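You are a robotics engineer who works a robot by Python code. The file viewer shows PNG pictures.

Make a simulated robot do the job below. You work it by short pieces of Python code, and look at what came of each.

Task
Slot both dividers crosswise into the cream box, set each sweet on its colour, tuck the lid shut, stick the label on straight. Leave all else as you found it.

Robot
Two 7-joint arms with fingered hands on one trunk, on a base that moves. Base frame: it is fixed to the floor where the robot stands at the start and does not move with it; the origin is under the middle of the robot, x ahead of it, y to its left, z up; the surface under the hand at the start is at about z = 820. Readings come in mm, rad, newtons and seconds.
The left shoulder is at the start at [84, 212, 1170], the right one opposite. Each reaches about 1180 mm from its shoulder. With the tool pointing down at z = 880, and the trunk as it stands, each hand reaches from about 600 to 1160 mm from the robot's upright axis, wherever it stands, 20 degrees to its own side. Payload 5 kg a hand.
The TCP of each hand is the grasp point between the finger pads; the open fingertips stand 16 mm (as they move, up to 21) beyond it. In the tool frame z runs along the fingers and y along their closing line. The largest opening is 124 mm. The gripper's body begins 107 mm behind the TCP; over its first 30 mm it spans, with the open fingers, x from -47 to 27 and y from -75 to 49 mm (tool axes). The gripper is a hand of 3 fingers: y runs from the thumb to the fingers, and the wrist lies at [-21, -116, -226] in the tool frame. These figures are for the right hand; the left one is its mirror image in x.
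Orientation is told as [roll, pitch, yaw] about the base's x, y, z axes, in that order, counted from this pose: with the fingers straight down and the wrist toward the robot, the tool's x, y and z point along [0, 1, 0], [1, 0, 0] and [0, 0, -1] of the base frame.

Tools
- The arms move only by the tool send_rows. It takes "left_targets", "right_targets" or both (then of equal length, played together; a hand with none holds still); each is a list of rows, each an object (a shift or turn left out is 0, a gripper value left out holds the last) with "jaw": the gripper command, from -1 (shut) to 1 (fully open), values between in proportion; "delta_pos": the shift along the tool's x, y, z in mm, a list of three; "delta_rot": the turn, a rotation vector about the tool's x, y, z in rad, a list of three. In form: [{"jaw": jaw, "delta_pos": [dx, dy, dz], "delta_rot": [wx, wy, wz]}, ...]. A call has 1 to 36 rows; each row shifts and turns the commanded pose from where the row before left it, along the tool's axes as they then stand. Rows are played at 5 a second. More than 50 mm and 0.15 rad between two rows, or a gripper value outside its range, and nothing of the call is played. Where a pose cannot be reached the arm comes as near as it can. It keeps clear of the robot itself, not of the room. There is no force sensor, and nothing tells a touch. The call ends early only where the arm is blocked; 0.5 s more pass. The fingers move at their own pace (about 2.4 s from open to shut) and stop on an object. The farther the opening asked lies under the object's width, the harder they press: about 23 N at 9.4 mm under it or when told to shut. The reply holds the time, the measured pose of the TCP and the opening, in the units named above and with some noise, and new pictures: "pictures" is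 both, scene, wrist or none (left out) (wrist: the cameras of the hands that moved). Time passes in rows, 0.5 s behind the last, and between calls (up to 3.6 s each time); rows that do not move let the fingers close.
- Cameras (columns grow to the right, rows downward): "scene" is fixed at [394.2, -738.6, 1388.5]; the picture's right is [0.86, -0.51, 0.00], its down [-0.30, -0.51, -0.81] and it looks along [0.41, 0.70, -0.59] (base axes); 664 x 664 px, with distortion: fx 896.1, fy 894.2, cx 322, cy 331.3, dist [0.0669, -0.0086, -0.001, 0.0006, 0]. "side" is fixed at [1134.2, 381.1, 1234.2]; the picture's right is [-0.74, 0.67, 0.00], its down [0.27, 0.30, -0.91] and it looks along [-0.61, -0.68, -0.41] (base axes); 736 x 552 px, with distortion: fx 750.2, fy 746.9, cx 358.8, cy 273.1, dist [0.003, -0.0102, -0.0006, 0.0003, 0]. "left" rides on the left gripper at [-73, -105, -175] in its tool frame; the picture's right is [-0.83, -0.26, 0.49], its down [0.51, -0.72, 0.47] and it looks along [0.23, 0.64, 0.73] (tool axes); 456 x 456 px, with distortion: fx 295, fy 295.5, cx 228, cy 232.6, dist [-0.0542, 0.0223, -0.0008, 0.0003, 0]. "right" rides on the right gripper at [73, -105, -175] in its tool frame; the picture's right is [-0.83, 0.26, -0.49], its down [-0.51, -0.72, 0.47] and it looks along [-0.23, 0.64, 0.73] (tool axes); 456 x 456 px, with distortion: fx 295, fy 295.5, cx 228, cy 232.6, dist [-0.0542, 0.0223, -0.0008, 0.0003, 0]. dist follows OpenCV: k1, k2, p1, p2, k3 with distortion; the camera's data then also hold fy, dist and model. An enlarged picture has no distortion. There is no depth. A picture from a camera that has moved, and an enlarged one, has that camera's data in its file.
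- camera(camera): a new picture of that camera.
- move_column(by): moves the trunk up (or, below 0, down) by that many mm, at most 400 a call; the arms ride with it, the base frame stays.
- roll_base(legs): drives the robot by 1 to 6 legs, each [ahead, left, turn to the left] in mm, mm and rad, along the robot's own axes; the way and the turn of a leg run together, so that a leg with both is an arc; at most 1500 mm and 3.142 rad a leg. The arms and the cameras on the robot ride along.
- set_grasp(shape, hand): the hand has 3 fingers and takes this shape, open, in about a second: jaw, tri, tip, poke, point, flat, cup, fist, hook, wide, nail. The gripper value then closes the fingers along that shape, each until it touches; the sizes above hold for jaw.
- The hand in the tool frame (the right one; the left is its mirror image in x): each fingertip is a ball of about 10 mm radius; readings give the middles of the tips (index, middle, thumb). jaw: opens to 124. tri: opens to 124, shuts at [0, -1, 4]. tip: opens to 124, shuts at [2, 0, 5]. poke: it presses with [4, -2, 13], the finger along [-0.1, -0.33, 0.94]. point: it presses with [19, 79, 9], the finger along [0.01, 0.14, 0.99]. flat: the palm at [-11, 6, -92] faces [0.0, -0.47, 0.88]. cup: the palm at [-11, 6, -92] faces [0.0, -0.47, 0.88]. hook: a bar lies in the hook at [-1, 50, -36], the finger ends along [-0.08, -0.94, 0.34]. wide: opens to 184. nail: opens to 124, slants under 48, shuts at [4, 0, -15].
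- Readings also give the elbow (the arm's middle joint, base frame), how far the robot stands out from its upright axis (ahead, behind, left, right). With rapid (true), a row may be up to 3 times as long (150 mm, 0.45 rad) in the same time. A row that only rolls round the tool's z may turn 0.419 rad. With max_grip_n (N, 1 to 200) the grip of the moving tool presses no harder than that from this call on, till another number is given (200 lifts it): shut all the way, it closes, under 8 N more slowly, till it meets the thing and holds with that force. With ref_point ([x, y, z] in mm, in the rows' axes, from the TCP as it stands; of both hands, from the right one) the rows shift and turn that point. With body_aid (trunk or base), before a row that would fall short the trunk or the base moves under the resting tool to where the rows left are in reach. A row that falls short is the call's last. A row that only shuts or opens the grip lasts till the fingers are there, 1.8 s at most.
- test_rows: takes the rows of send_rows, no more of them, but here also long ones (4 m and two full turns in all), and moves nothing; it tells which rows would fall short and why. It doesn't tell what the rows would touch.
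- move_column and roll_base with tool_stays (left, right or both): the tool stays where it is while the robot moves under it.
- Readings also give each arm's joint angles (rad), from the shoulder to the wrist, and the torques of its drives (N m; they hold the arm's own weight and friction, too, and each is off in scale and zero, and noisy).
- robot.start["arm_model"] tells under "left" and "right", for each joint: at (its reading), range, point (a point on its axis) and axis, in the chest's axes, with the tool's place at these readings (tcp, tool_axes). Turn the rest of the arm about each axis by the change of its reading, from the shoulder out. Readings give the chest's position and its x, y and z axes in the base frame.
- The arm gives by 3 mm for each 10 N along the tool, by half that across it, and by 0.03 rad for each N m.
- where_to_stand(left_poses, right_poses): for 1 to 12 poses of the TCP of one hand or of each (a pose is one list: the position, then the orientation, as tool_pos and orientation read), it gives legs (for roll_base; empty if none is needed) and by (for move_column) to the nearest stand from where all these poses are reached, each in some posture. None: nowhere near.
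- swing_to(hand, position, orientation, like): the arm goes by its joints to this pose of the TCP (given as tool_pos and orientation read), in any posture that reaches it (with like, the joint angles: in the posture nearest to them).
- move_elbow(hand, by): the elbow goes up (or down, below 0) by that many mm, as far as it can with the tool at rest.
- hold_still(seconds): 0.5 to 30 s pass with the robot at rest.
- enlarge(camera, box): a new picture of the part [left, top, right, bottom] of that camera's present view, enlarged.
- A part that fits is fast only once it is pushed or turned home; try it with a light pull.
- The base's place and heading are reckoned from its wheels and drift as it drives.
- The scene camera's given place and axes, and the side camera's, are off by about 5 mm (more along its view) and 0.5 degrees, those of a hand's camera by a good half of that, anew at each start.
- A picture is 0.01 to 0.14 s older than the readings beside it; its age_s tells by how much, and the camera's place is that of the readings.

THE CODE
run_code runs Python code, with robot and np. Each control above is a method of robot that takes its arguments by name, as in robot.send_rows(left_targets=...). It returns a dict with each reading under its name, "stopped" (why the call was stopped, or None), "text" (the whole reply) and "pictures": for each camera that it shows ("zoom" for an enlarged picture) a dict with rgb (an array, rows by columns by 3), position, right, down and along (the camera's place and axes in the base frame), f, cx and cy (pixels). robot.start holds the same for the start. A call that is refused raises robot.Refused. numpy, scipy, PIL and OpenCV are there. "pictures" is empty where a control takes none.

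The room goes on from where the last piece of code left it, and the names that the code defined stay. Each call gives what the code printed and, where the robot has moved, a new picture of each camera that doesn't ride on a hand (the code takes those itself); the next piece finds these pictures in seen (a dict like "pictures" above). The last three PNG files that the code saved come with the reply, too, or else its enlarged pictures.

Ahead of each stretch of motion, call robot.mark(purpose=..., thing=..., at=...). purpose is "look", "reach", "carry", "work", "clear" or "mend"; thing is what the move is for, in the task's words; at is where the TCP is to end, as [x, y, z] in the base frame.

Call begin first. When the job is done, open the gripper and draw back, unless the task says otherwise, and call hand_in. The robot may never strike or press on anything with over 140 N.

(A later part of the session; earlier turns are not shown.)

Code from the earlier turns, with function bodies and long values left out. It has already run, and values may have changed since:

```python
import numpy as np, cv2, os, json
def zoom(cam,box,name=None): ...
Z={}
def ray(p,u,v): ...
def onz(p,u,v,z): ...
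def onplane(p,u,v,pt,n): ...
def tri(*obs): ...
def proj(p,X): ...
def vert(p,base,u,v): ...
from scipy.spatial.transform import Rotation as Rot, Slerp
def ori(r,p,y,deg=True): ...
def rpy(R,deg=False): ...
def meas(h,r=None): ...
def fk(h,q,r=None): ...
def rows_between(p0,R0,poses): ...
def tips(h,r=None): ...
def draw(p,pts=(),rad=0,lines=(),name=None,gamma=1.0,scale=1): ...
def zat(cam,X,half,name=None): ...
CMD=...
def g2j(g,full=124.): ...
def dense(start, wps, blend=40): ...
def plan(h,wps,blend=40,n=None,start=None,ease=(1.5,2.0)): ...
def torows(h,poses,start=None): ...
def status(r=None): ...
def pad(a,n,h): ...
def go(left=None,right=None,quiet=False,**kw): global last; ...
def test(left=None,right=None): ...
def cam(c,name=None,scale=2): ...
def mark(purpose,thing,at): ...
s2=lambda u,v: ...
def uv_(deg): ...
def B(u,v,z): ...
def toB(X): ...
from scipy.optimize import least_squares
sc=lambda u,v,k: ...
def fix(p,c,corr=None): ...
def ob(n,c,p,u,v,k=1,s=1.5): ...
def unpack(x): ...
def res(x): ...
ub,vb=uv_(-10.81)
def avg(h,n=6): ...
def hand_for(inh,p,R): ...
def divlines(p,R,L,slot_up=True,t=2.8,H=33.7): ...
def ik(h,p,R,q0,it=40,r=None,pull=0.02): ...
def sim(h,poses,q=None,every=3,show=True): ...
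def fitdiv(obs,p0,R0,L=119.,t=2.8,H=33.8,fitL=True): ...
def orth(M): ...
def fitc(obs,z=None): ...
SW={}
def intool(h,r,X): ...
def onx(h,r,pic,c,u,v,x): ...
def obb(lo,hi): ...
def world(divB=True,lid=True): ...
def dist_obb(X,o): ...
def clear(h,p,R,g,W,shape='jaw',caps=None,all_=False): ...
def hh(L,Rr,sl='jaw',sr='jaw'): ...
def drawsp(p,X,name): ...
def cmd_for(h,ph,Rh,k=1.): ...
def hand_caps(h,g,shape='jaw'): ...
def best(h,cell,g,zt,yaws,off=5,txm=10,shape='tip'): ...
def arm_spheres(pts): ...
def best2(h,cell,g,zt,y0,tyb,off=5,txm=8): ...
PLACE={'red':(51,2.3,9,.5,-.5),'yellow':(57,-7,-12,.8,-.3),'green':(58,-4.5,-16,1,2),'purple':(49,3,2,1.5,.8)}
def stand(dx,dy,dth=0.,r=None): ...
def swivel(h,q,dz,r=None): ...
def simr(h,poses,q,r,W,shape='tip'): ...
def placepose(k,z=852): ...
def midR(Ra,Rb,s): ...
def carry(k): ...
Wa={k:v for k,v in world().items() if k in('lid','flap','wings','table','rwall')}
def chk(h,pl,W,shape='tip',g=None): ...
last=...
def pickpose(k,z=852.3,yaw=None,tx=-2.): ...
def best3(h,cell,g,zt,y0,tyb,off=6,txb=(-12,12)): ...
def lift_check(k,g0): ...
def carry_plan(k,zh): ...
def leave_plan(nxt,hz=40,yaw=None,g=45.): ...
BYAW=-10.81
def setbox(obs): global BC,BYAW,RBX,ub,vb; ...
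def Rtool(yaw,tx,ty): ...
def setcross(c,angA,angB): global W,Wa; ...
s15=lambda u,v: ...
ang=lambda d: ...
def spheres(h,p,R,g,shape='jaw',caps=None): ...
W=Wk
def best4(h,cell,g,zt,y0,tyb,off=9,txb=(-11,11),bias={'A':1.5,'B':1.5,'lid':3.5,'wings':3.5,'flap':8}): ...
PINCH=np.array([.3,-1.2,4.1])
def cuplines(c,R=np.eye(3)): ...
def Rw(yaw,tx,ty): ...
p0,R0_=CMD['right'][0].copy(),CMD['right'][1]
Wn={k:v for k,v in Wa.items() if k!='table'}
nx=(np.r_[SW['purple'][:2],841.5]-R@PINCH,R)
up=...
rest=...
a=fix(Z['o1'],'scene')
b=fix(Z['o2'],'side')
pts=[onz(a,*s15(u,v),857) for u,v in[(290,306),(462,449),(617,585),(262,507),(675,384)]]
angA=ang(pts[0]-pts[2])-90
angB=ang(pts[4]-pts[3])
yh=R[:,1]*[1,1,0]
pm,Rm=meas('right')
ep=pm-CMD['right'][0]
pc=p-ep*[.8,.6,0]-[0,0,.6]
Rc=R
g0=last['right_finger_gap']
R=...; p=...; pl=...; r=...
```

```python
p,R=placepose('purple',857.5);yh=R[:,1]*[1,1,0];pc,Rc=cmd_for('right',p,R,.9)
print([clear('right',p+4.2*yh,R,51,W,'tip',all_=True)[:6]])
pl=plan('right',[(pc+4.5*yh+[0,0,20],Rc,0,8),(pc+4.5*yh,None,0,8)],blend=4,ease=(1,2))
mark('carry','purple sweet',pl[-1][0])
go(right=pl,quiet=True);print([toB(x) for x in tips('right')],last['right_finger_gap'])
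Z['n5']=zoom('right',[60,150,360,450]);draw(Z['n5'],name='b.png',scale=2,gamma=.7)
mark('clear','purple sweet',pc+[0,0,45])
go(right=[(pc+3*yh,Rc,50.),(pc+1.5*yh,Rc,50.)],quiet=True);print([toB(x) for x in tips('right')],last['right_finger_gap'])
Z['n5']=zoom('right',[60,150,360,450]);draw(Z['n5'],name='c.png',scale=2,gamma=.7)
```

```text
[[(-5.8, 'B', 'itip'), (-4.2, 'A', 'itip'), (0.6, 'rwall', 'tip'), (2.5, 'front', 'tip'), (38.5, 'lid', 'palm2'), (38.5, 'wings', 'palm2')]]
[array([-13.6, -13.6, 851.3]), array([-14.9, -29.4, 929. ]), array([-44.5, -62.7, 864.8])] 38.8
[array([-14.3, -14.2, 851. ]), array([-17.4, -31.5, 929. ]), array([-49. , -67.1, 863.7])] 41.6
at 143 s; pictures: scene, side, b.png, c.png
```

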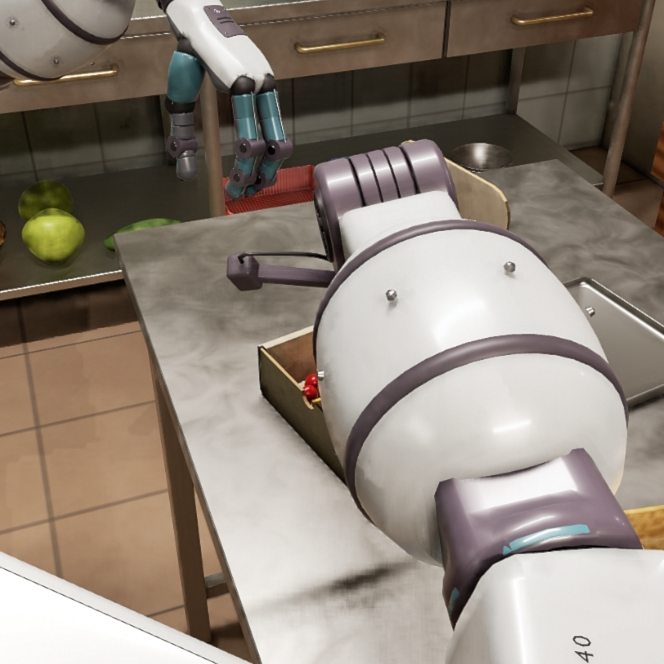

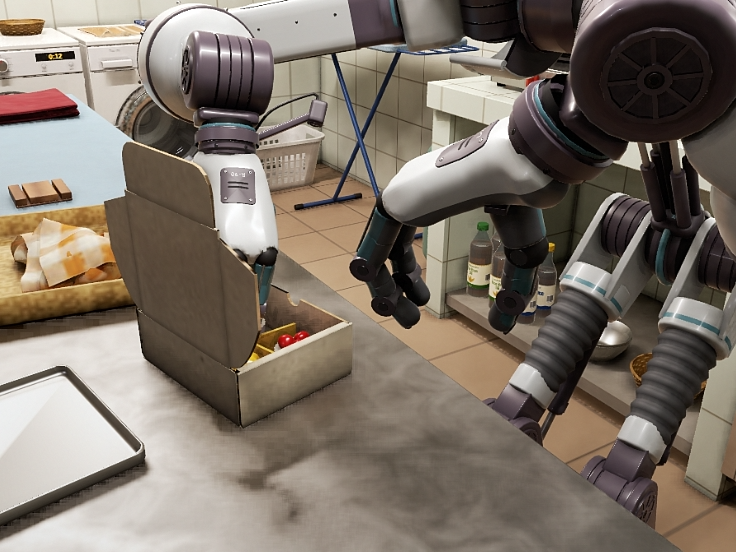

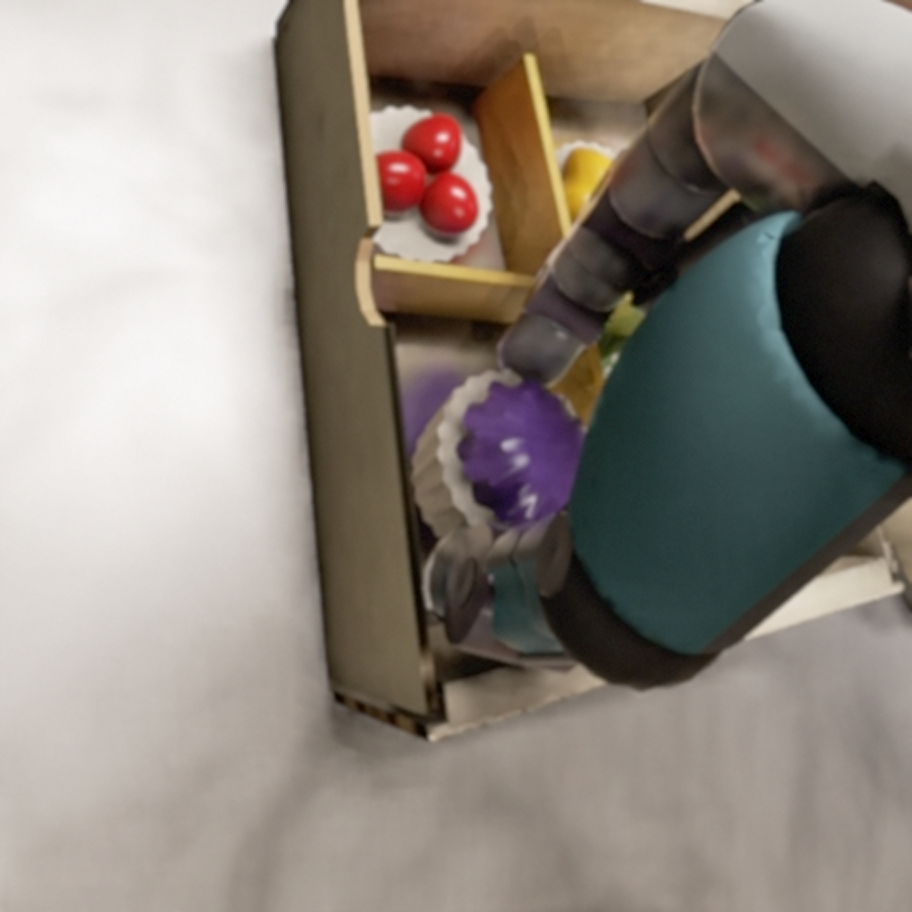

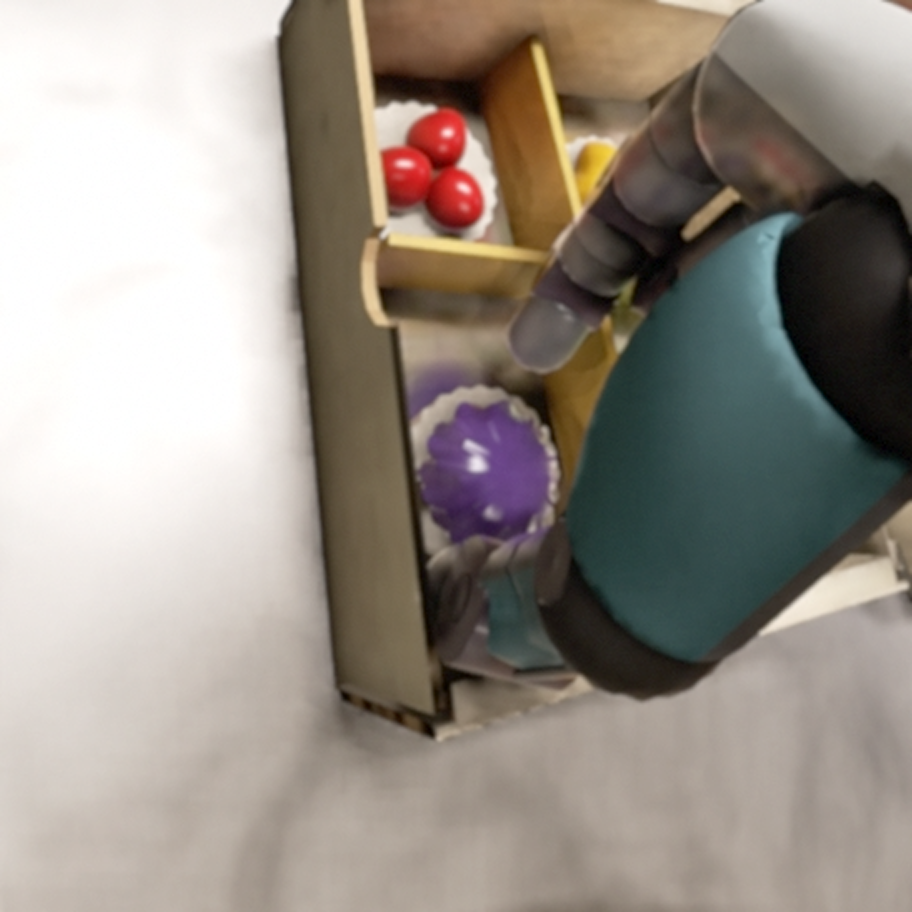

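```python
p0,R0_=CMD['right'][0].copy(),CMD['right'][1]
pl=[(p0+[0,0,2],R0_,40.),(p0+[0,0,7],R0_,34.)]+plan('right',[(p0+[0,0,35],None,34,12),(p0+[0,0,75]-8*ub-25*vb,Rw(62,4,-4),34,25)],blend=10,start=[p0+[0,0,7],R0_,34.],ease=(.6,2))
chk('right',pl,{**Wa,**W})
go(right=pl)
Z['p1']=zoom('right',[60,120,340,400]);draw(Z['p1'],name='c.png',scale=2,gamma=.7)
Z['o2']=zoom('side',[130,260,370,450]);draw(Z['o2'],name='b.png',scale=1.5)
```

```text
hand [-2, 1, 4, 12, 16, 27, 39, 43] (-1.7, 'A', 'itip') arm (88, 'flap', 0) ik err 0.0 margin 0.26 elbow [ 472. -739. 1107.]
left pos [730.6  47.  975.8] rpy [-15.    0.  -64.8] err [-0.8  0.8 -1.4] [0. 0. 0.] gap 49.8 elbow [473.1, 442.3, 960.6] 
   q [1.335, 0.86, -0.499, 2.053, 1.662, -1.548, -0.103] tau [29.95, 13.48, 12.19, 2.61, 0.61, 1.55, -0.08] 
   tips [[-9.1, 34.3, 5.4], [16.5, 33.6, 5.3], [0.1, -35.4, 3.1]]
right pos [ 729.6 -266.1  936.1] rpy [-4.2  3.9 61.6] err [-0.  -0.3  0.5] [-0.  -0.2 -0.1] gap 34.0 elbow [472.7, -738.1, 1108.4] 
   q [1.826, 1.086, -1.225, 2.255, 1.405, -1.147, 0.058] tau [20.24, 4.95, 16.22, 1.66, 0.25, 0.9, -0.04] 
   tips [[0.9, 27.3, 5.7], [-11.4, -3.4, -57.1], [0.0, -29.6, 4.6]]
t 145.3 chest [207.0, -120.9, 1181.2] base [136.9, -123.7, 0.005] stopped None
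at 145 s; pictures: scene, side, c.png, b.png
```

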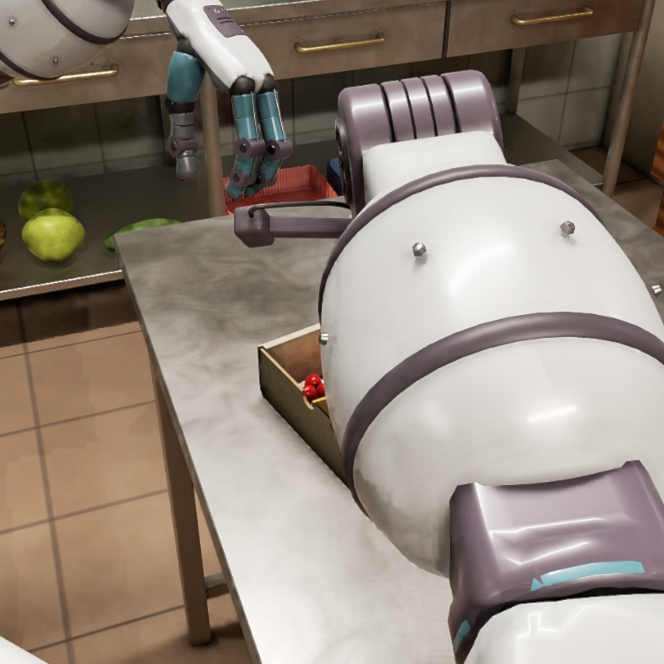

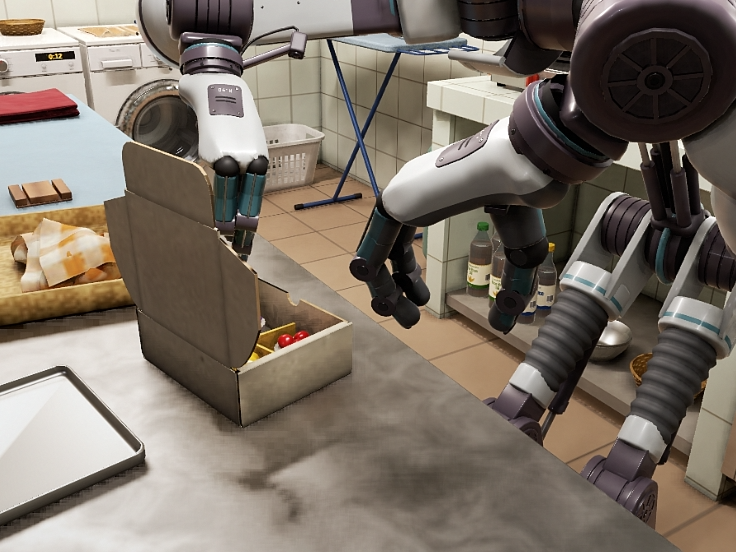

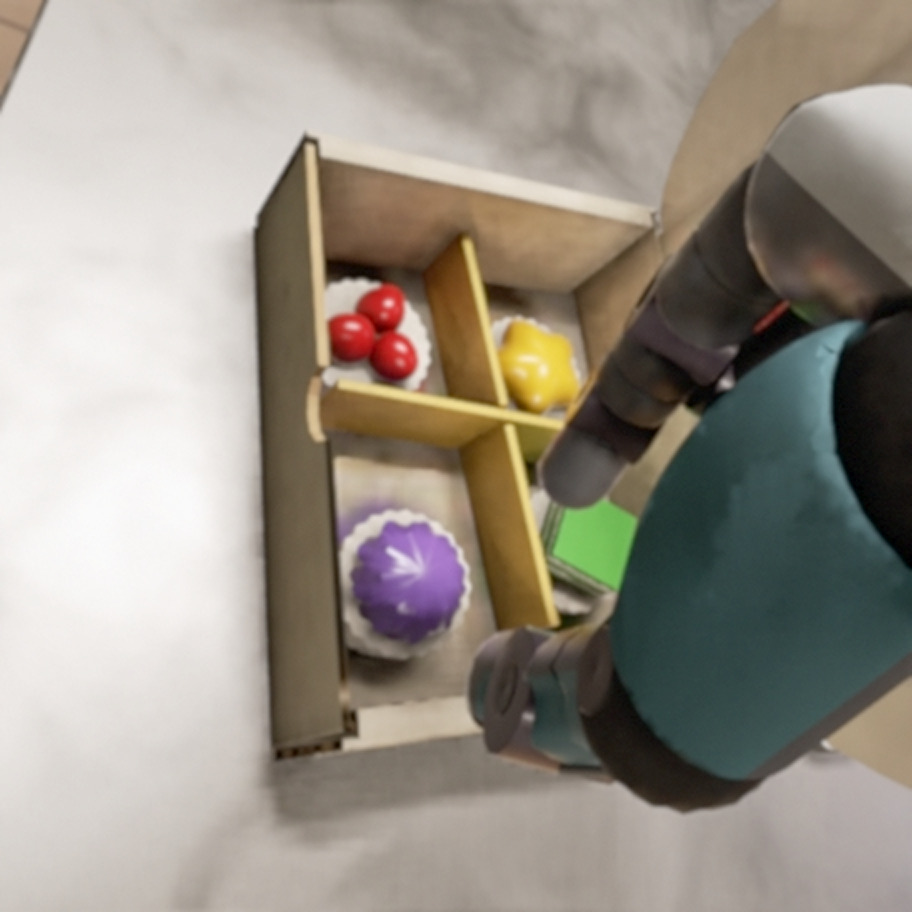

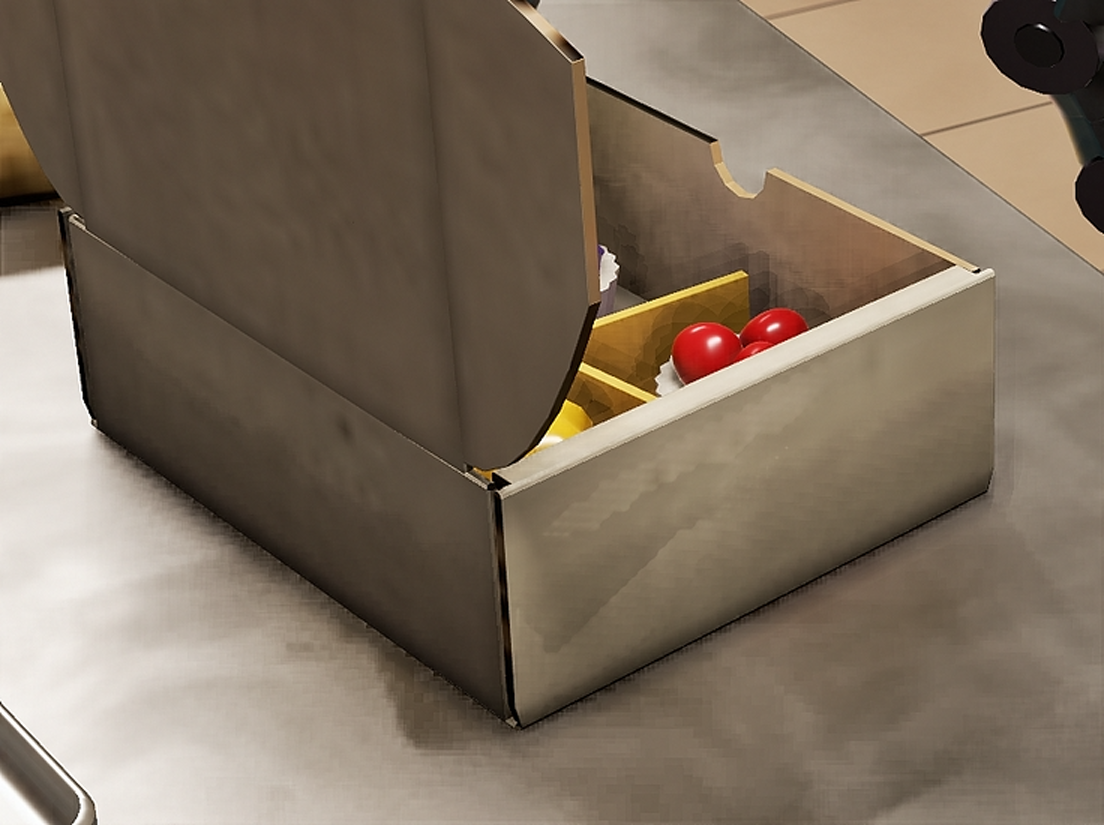

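```python
b=fix(Z['o2'],'side');h=fix(Z['p1'],'right')
setbox([('FL',b,s15(994,271)),('BL',b,s15(500,495)),('BR',b,s15(60,211))])
print('box corners by hand cam',[toB(onz(h,*s2(u,v),880.4)) for u,v in[(306,134),(657,212),(342,751)]])
pts=[onz(h,*s2(u,v),857) for u,v in[(466,238),(506,415),(554,625),(338,385),(560,425)]];print([toB(x) for x in pts])
angA=ang(pts[0]-pts[2])-90;angB=ang(pts[4]-pts[3]);print(angA-BYAW,angB-BYAW)
print('B front end (side)',toB(onz(b,*s15(745,273),857)))
for k,pp in{'purple':[(400,509),(345,545),(341,605),(385,657),(440,645),(471,590),(455,535)],'red':[(362,279),(330,290),(410,300),(431,350),(420,385)],'yellow':[(495,322),(520,316),(555,335),(580,370)]}.items():
    c=np.array([onz(h,*s2(u,v),843) for u,v in pp])[:,:2];s=least_squares(lambda x:np.linalg.norm(c-x,axis=1)-23,c.mean(0)+[0,-5]);print(k,toB(np.r_[s.x,843]))
print('tops',[toB(onz(h,*s2(u,v),z)) for u,v,z in[(540,366,854),(375,334,851),(408,575,856)]])
setcross(pts[1],angA,angB)
```

```text
box [ 761.7 -207.9    0. ] yaw 2.33 rms 0.6
box corners by hand cam [array([-69.6,  90.4, 880.4]), array([ 72.2,  90.8, 880.4]), array([-70.3, -88.6, 880.4])]
[array([ -2.3,  78.5, 857. ]), array([  4.4,  10.3, 857. ]), array([ 11.5, -60.4, 857. ]), array([-55.3,  16.8, 857. ]), array([ 26.3,   7.9, 857. ])]
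5.693205754783667 -6.241119566962809
B front end (side) [-56.4  14.7 857. ]
purple [-31.5 -41.7 843. ]
red [-36.3  40.4 843. ]
yellow [ 26.8  33.7 843. ]
tops [array([ 23.8,  31.5, 854. ]), array([-38.6,  38.7, 851. ]), array([-37.1, -42.4, 856. ])]
at 145 s; pictures: none, as the robot has not moved
```

```python
cr=B(3.6,9.2,857);aB=BYAW-6.2;uB,vB=uv_(aB)
setcross(cr,BYAW+5.7,aB)
print('berries',[toB(onz(h,*s2(u,v),851))-[.8,1.1,0] for u,v in[(382,306),(350,336),(394,356)]])
PIN0=np.array([.8,-1.0,4.3])
R1=Rw(aB+90,-2,-3);p1=cr-16.3*uB+[0,0,-3.3]-R1@PIN0
pc,Rc=p1+[1.5,1.0,-.9],R1
pl=plan('right',[(pc+[0,0,42],Rc,12,35),(pc+[0,0,14],None,12,12)],blend=12)
chk('right',pl,{**Wa,**W});print(clear('right',p1,R1,12,W,'tip',all_=True)[:4])
mark('mend','dividers',pc)
go(right=pl);print([toB(x) for x in tips('right')],toB(cr-16.3*uB))
Z['p2']=zoom('right',[120,200,320,400]);draw(Z['p2'],name='c.png',scale=2,gamma=.7)
Z['o2']=zoom('side',[210,280,350,385]);draw(Z['o2'],name='b.png')
```

```text
berries [array([-36. ,  48.4, 851. ]), array([-48.3,  35.9, 851. ]), array([-33.3,  30.2, 851. ])]
hand [40, 37, 41, 33, 23, 13, 6, 4] (3.9, 'A', 'itip') arm (42, 'flap', 7) ik err 0.0 margin 0.28 elbow [ 519. -695. 1058.]
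[(1.1, 'A', 'itip'), (2.6, 'B', 'ttip'), (25.3, 'lwall', 'mprox'), (35.7, 'flap', 'wrist')]
left pos [730.7  46.9 975.8] rpy [-15.    0.  -64.8] err [-0.7  0.7 -1.4] [0. 0. 0.] gap 49.8 elbow [473.4, 440.4, 960.1] 
   q [1.34, 0.86, -0.497, 2.053, 1.663, -1.55, -0.099] tau [29.58, 13.97, 12.45, 2.03, 0.79, 1.57, -0.11] 
   tips [[-9.1, 34.3, 5.4], [16.5, 33.6, 5.3], [0.1, -35.4, 3.1]]
right pos [ 750.1 -195.4  873.1] rpy [-3.  -2.1 86.1] err [-0.7  0.3  1.9] [ 0.1  0.  -0.2] gap 12.2 elbow [518.2, -697.7, 1057.5] 
   q [1.73, 0.934, -1.257, 2.073, 1.607, -1.03, -0.48] tau [22.5, 5.1, 17.04, 4.31, 0.76, 1.0, 0.02] 
   tips [[2.9, 15.4, 4.0], [-12.9, -3.5, -56.4], [-0.3, -17.2, 3.2]]
t 147.3 chest [207.8, -121.1, 1178.4] base [136.8, -123.8, 0.005] stopped None
[array([-12. ,  28.7, 869.5]), array([ -1.8,   6.4, 929.9]), array([-12.5,  -4. , 869.3])] [-12.6  11.  857. ]
at 147 s; pictures: scene, side, c.png, b.png
```

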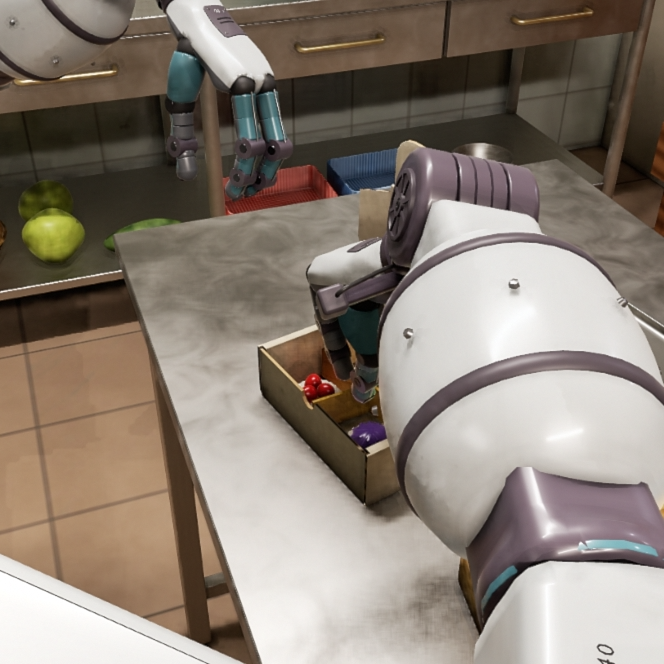

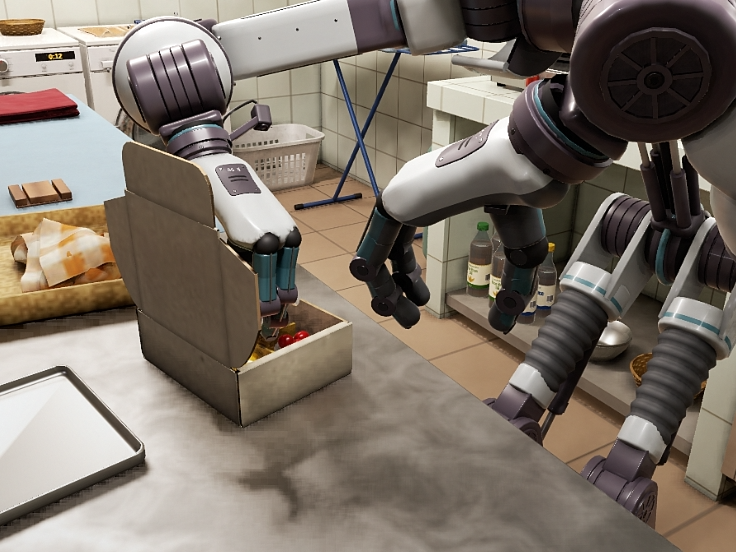

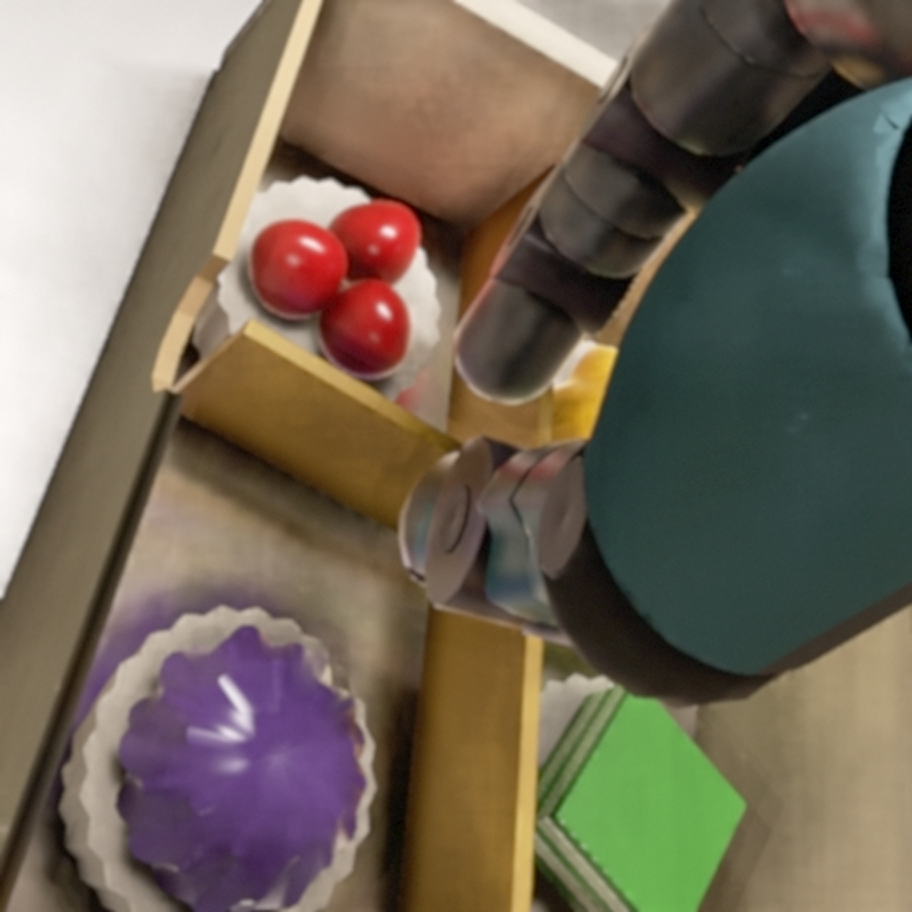

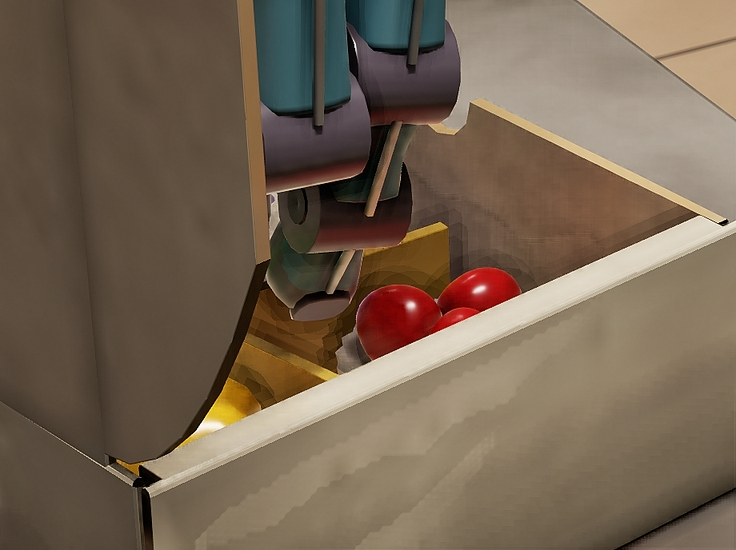

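```python
p0,R0_=CMD['right'][0].copy(),CMD['right'][1]
pg=p0-1.0*ub-1.2*vb+[0,0,-15.5]
pl=plan('right',[(pg,None,12,8)],ease=(1,1.5))+[(pg,R0_,0.)]
go(right=pl,quiet=True);print([toB(x) for x in tips('right')],last['right_finger_gap'])
Rz=Rot.from_euler('z',8.0,degrees=True).as_matrix();tgt=B(2.4,0.0,857)
pn=tgt+Rz@(pg-cr)+[0,0,.8]
pl=plan('right',[(pn,Rz@R0_,0,3.5)],ease=(1,1.5))
mark('mend','dividers',pn)
go(right=pl);print([toB(x) for x in tips('right')])
Z['p2']=zoom('right',[100,180,340,420]);draw(Z['p2'],name='c.png',scale=2,gamma=.7)
Z['o2']=zoom('side',[130,260,370,450]);draw(Z['o2'],name='b.png',scale=1.5)
Z['o1']=zoom('scene',[250,300,430,510]);draw(Z['o1'],name='a.png',scale=1.5)
```

```text
[array([-13.6,  21. , 849.9]), array([ -2.6,   2.6, 920.7]), array([-12.3,   1.8, 852.8])] 0.1
left pos [730.8  46.8 975.7] rpy [-15.    0.  -64.8] err [-0.6  0.6 -1.5] [0. 0. 0.] gap 49.8 elbow [473.4, 440.4, 960.1] 
   q [1.34, 0.86, -0.497, 2.053, 1.663, -1.55, -0.099] tau [29.61, 13.53, 12.06, 1.94, 0.77, 1.57, -0.15] 
   tips [[-9.1, 34.3, 5.4], [16.5, 33.6, 5.3], [0.1, -35.4, 3.1]]
right pos [ 747.2 -208.6  855.9] rpy [-3.5 -2.3 94.2] err [-1.7 -0.3 -0.6] [ 0.3 -0.5 -0.1] gap 0.1 elbow [513.6, -697.6, 1053.5] 
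   q [1.709, 0.935, -1.26, 2.028, 1.709, -1.061, -0.698] tau [22.85, 5.23, 17.36, 4.72, 1.04, 0.73, 0.11] 
   tips [[3.4, 9.6, 6.2], [-13.5, -1.9, -71.7], [-0.2, -9.2, 2.8]]
t 151.1 chest [207.9, -121.2, 1178.5] base [136.8, -123.8, 0.005] stopped None
[array([-17.8,   9.7, 849.9]), array([ -5.2,  -4.6, 928.2]), array([-13.8,  -9.1, 852.8])]
at 151 s; pictures: scene, side, c.png, b.png, a.png
```

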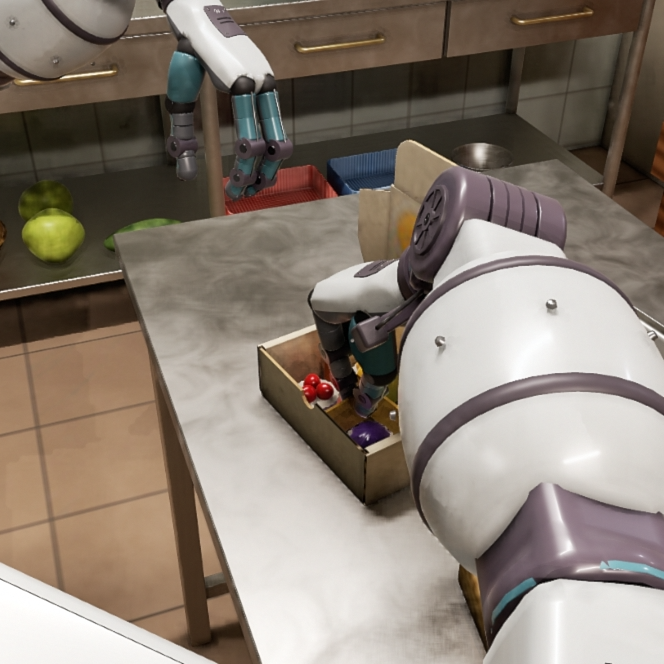

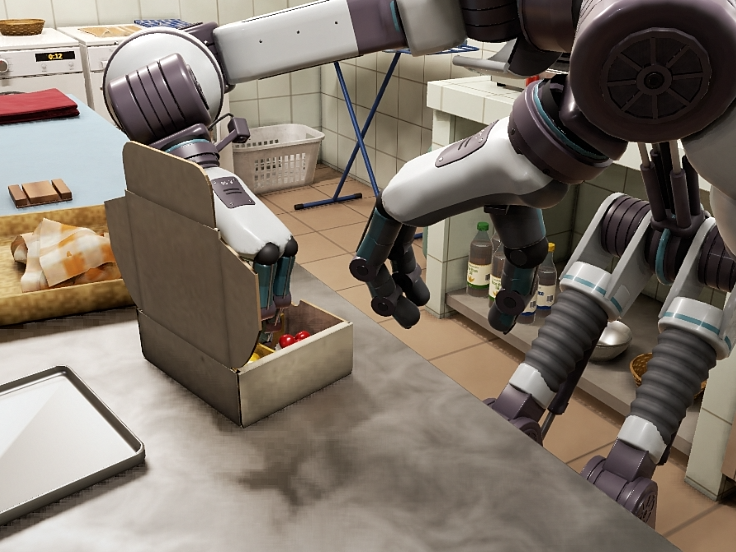

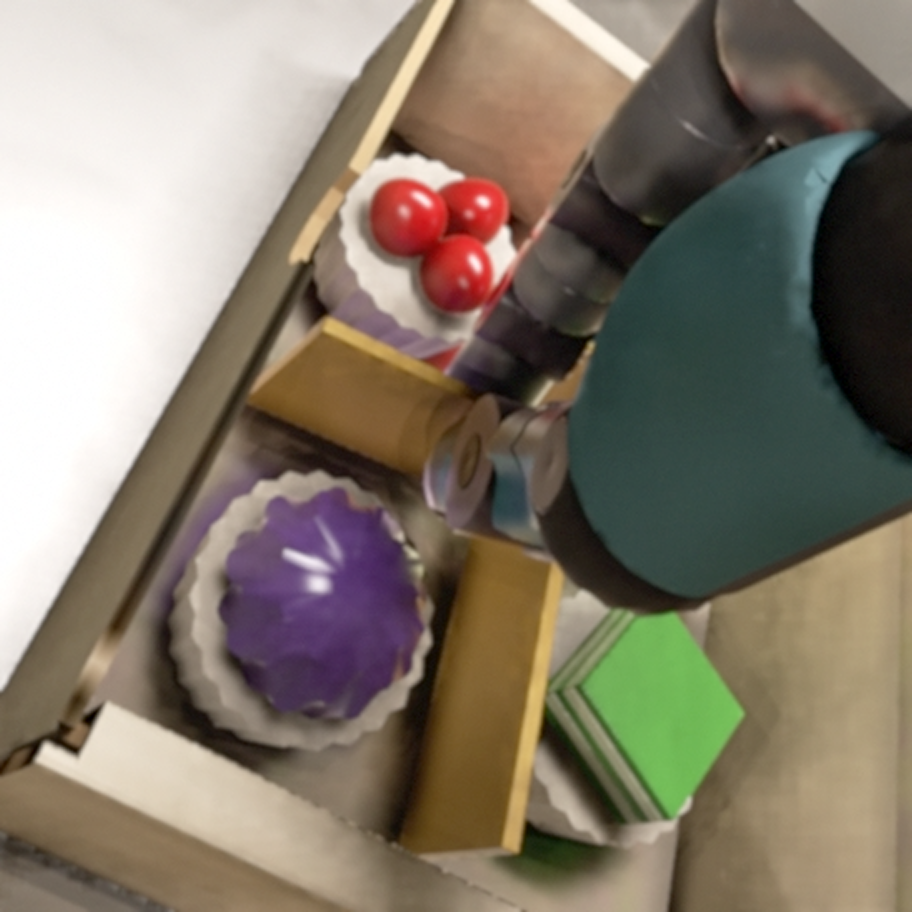

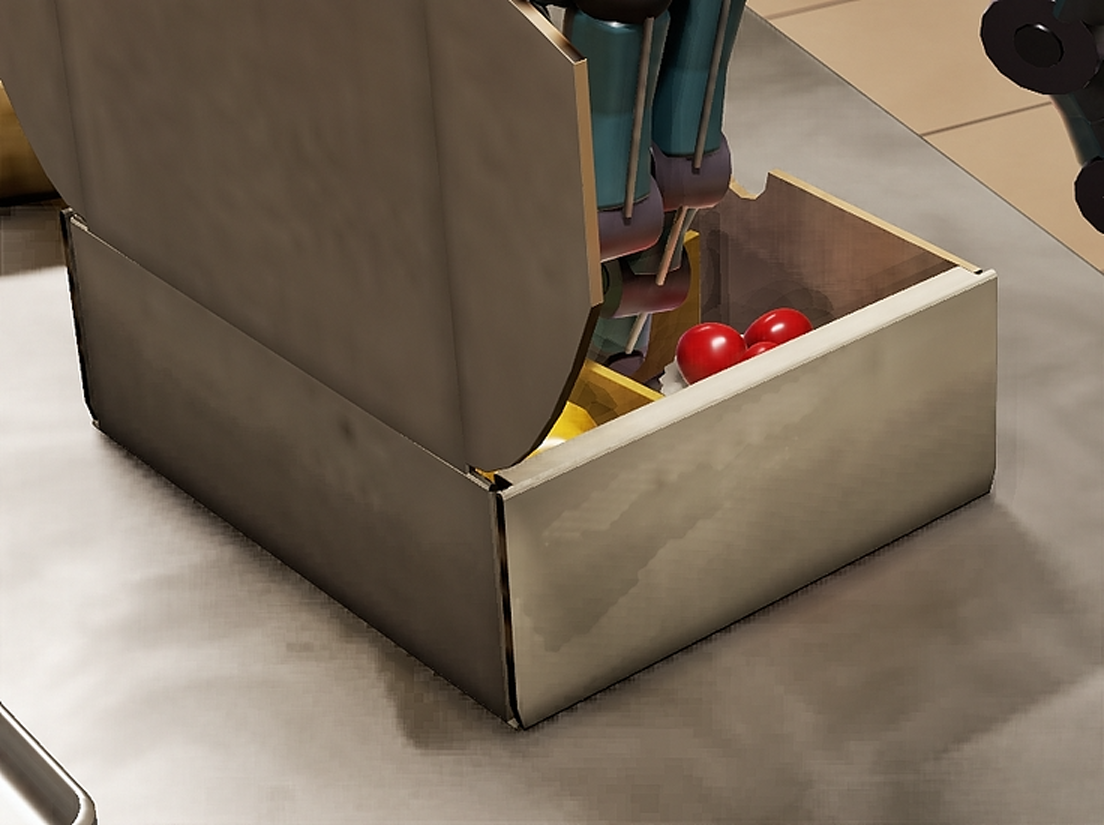

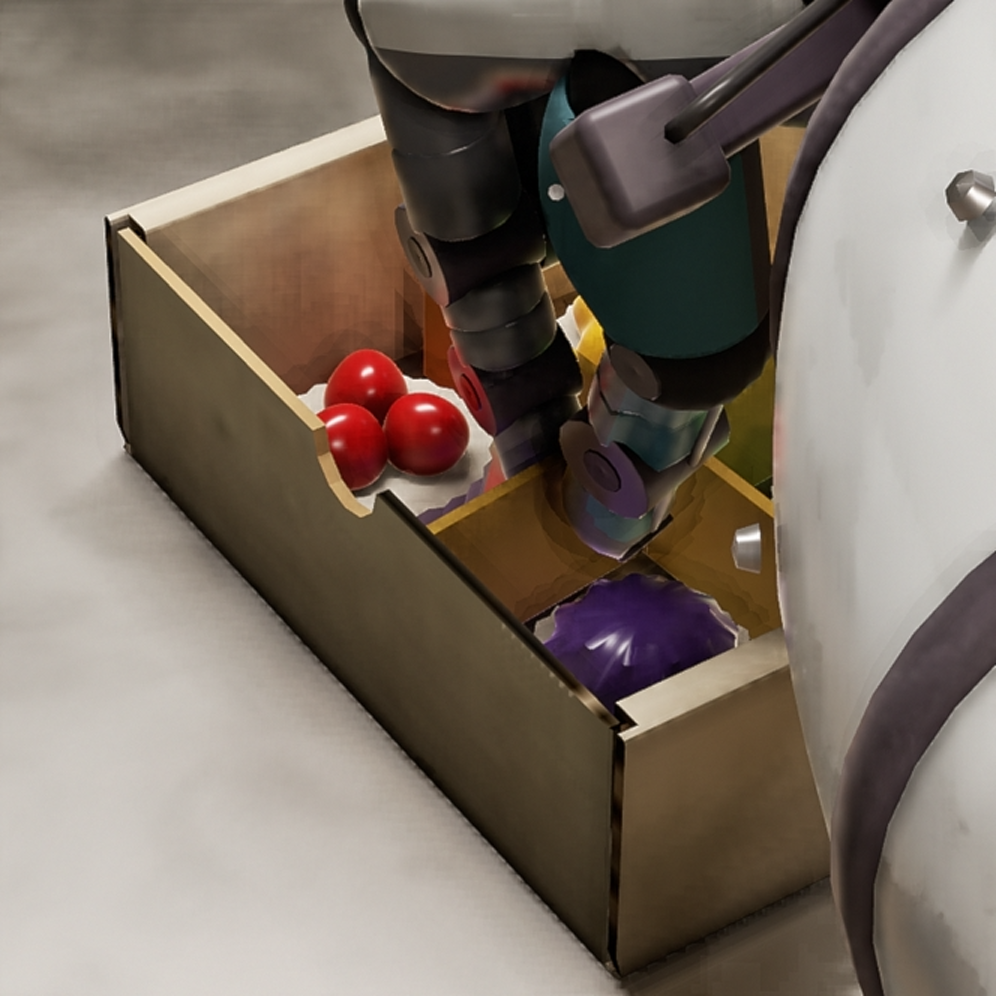

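```python
a=fix(Z['o1'],'scene');b=fix(Z['o2'],'side');h=fix(Z['p2'],'right')
setbox([('FL',b,s15(996,273)),('BL',b,s15(502,497)),('BR',b,s15(62,212)),('FL',a,s15(105,217)),('FR',a,s15(622,741))])
print('hand: FR',toB(onz(h,*s2(36,765),880.4)),'inner FR',toB(onz(h,*s2(104,704),880.4)),'notch',toB(onz(h,*s2(361,172),879.7)),toB(onz(h,*s2(305,262),879.7)))
print('hand: B',[toB(onz(h,*s2(u,v),857)) for u,v in[(327,323),(465,392)]],'A',[toB(onz(h,*s2(u,v),857)) for u,v in[(513,851),(556,570)]])
print('scene: B',[toB(onz(a,*s15(u,v),857)) for u,v in[(432,528),(540,466)]],'A',[toB(onz(a,*s15(u,v),857)) for u,v in[(710,460),(770,505)]])
print('side: B front',toB(onz(b,*s15(696,233),857)),'A',[toB(onz(b,*s15(u,v),857)) for u,v in[(592,364),(660,398)]])
```

```text
box [ 761.5 -207.1    0. ] yaw 2.21 rms 0.6
hand: FR [-70.  -90.9 880.4] inner FR [-66.2 -82.3 880.4] notch [-68.1  10.9 879.7] [-69.5 -12.  879.7]
hand: B [array([-56.3,  -4.2, 857. ]), array([-25.7,  -0.5, 857. ])] A [array([  8.3, -69.2, 857. ]), array([  3.6, -22.9, 857. ])]
scene: B [array([-52.7,  -2.7, 857. ]), array([-25.3,   1.1, 857. ])] A [array([  3.2, -15.4, 857. ]), array([  4.9, -32.4, 857. ])]
side: B front [-61.3 -11.6 857. ] A [array([ -0.9,  24.2, 857. ]), array([ -2.5,  47.7, 857. ])]
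at 151 s; pictures: none, as the robot has not moved
```

```python
p0,R0_=CMD['right'][0].copy(),CMD['right'][1]
cr=B(1.2,2.8,857);tgt=B(2.0,0.2,857)
def about(a,s): Rz=Rot.from_euler('z',a,degrees=True).as_matrix();return (cr+(tgt-cr)*s+Rz@(p0-cr),Rz@R0_,0.)
pl=[about(a,s) for a,s in[(-2.5,.3),(-8,.8),(-14,1),(-18,1),(-18.5,1),(-15,1),(-10,1),(-7,1),(-6.3,1)]]
pl[-1]=(pl[-1][0]-[0,0,.6],pl[-1][1],0.)
chk('right',pl,Wn,g=0)
mark('mend','dividers',pl[-1][0])
go(right=pl);print([toB(x) for x in tips('right')])
Z['p2']=zoom('right',[100,180,340,420]);draw(Z['p2'],name='c.png',scale=2,gamma=.7)
Z['o2']=zoom('side',[130,260,370,450]);draw(Z['o2'],name='b.png',scale=1.5)
Z['o1']=zoom('scene',[250,300,430,510]);draw(Z['o1'],name='a.png',scale=1.5)
```

```text
hand [30, 30, 32, 34, 34, 32, 31, 30, 29] (29.1, 'rwall', 'tmcp') arm (40, 'flap', 0) ik err 0.0 margin 0.39 elbow [ 510. -702. 1056.]
left pos [730.7  46.8 975.8] rpy [-15.    0.  -64.8] err [-0.7  0.6 -1.4] [0. 0. 0.] gap 49.8 elbow [473.4, 440.4, 960.1] 
   q [1.339, 0.86, -0.497, 2.053, 1.663, -1.55, -0.099] tau [28.54, 14.44, 12.17, 2.76, 0.72, 1.72, -0.14] 
   tips [[-9.1, 34.3, 5.4], [16.5, 33.6, 5.3], [0.1, -35.4, 3.1]]
right pos [ 750.2 -210.6  856.2] rpy [-3.3 -2.3 87.8] err [ 0.8 -1.3  0.3] [ 0.3 -0.3 -0.1] gap 0.1 elbow [508.8, -704.5, 1055.2] 
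   q [1.707, 0.956, -1.267, 2.059, 1.637, -1.014, -0.567] tau [22.6, 6.7, 17.21, 4.56, 1.03, 0.97, 0.02] 
   tips [[3.4, 9.6, 6.2], [-13.5, -1.9, -71.7], [-0.2, -9.2, 2.8]]
t 153.4 chest [207.8, -121.2, 1178.6] base [136.8, -123.8, 0.005] stopped None
[array([-13.7,   7. , 850.2]), array([ -2.5,  -8.6, 928.4]), array([-11.7, -12.2, 853.1])]
at 153 s; pictures: scene, side, c.png, b.png, a.png
```

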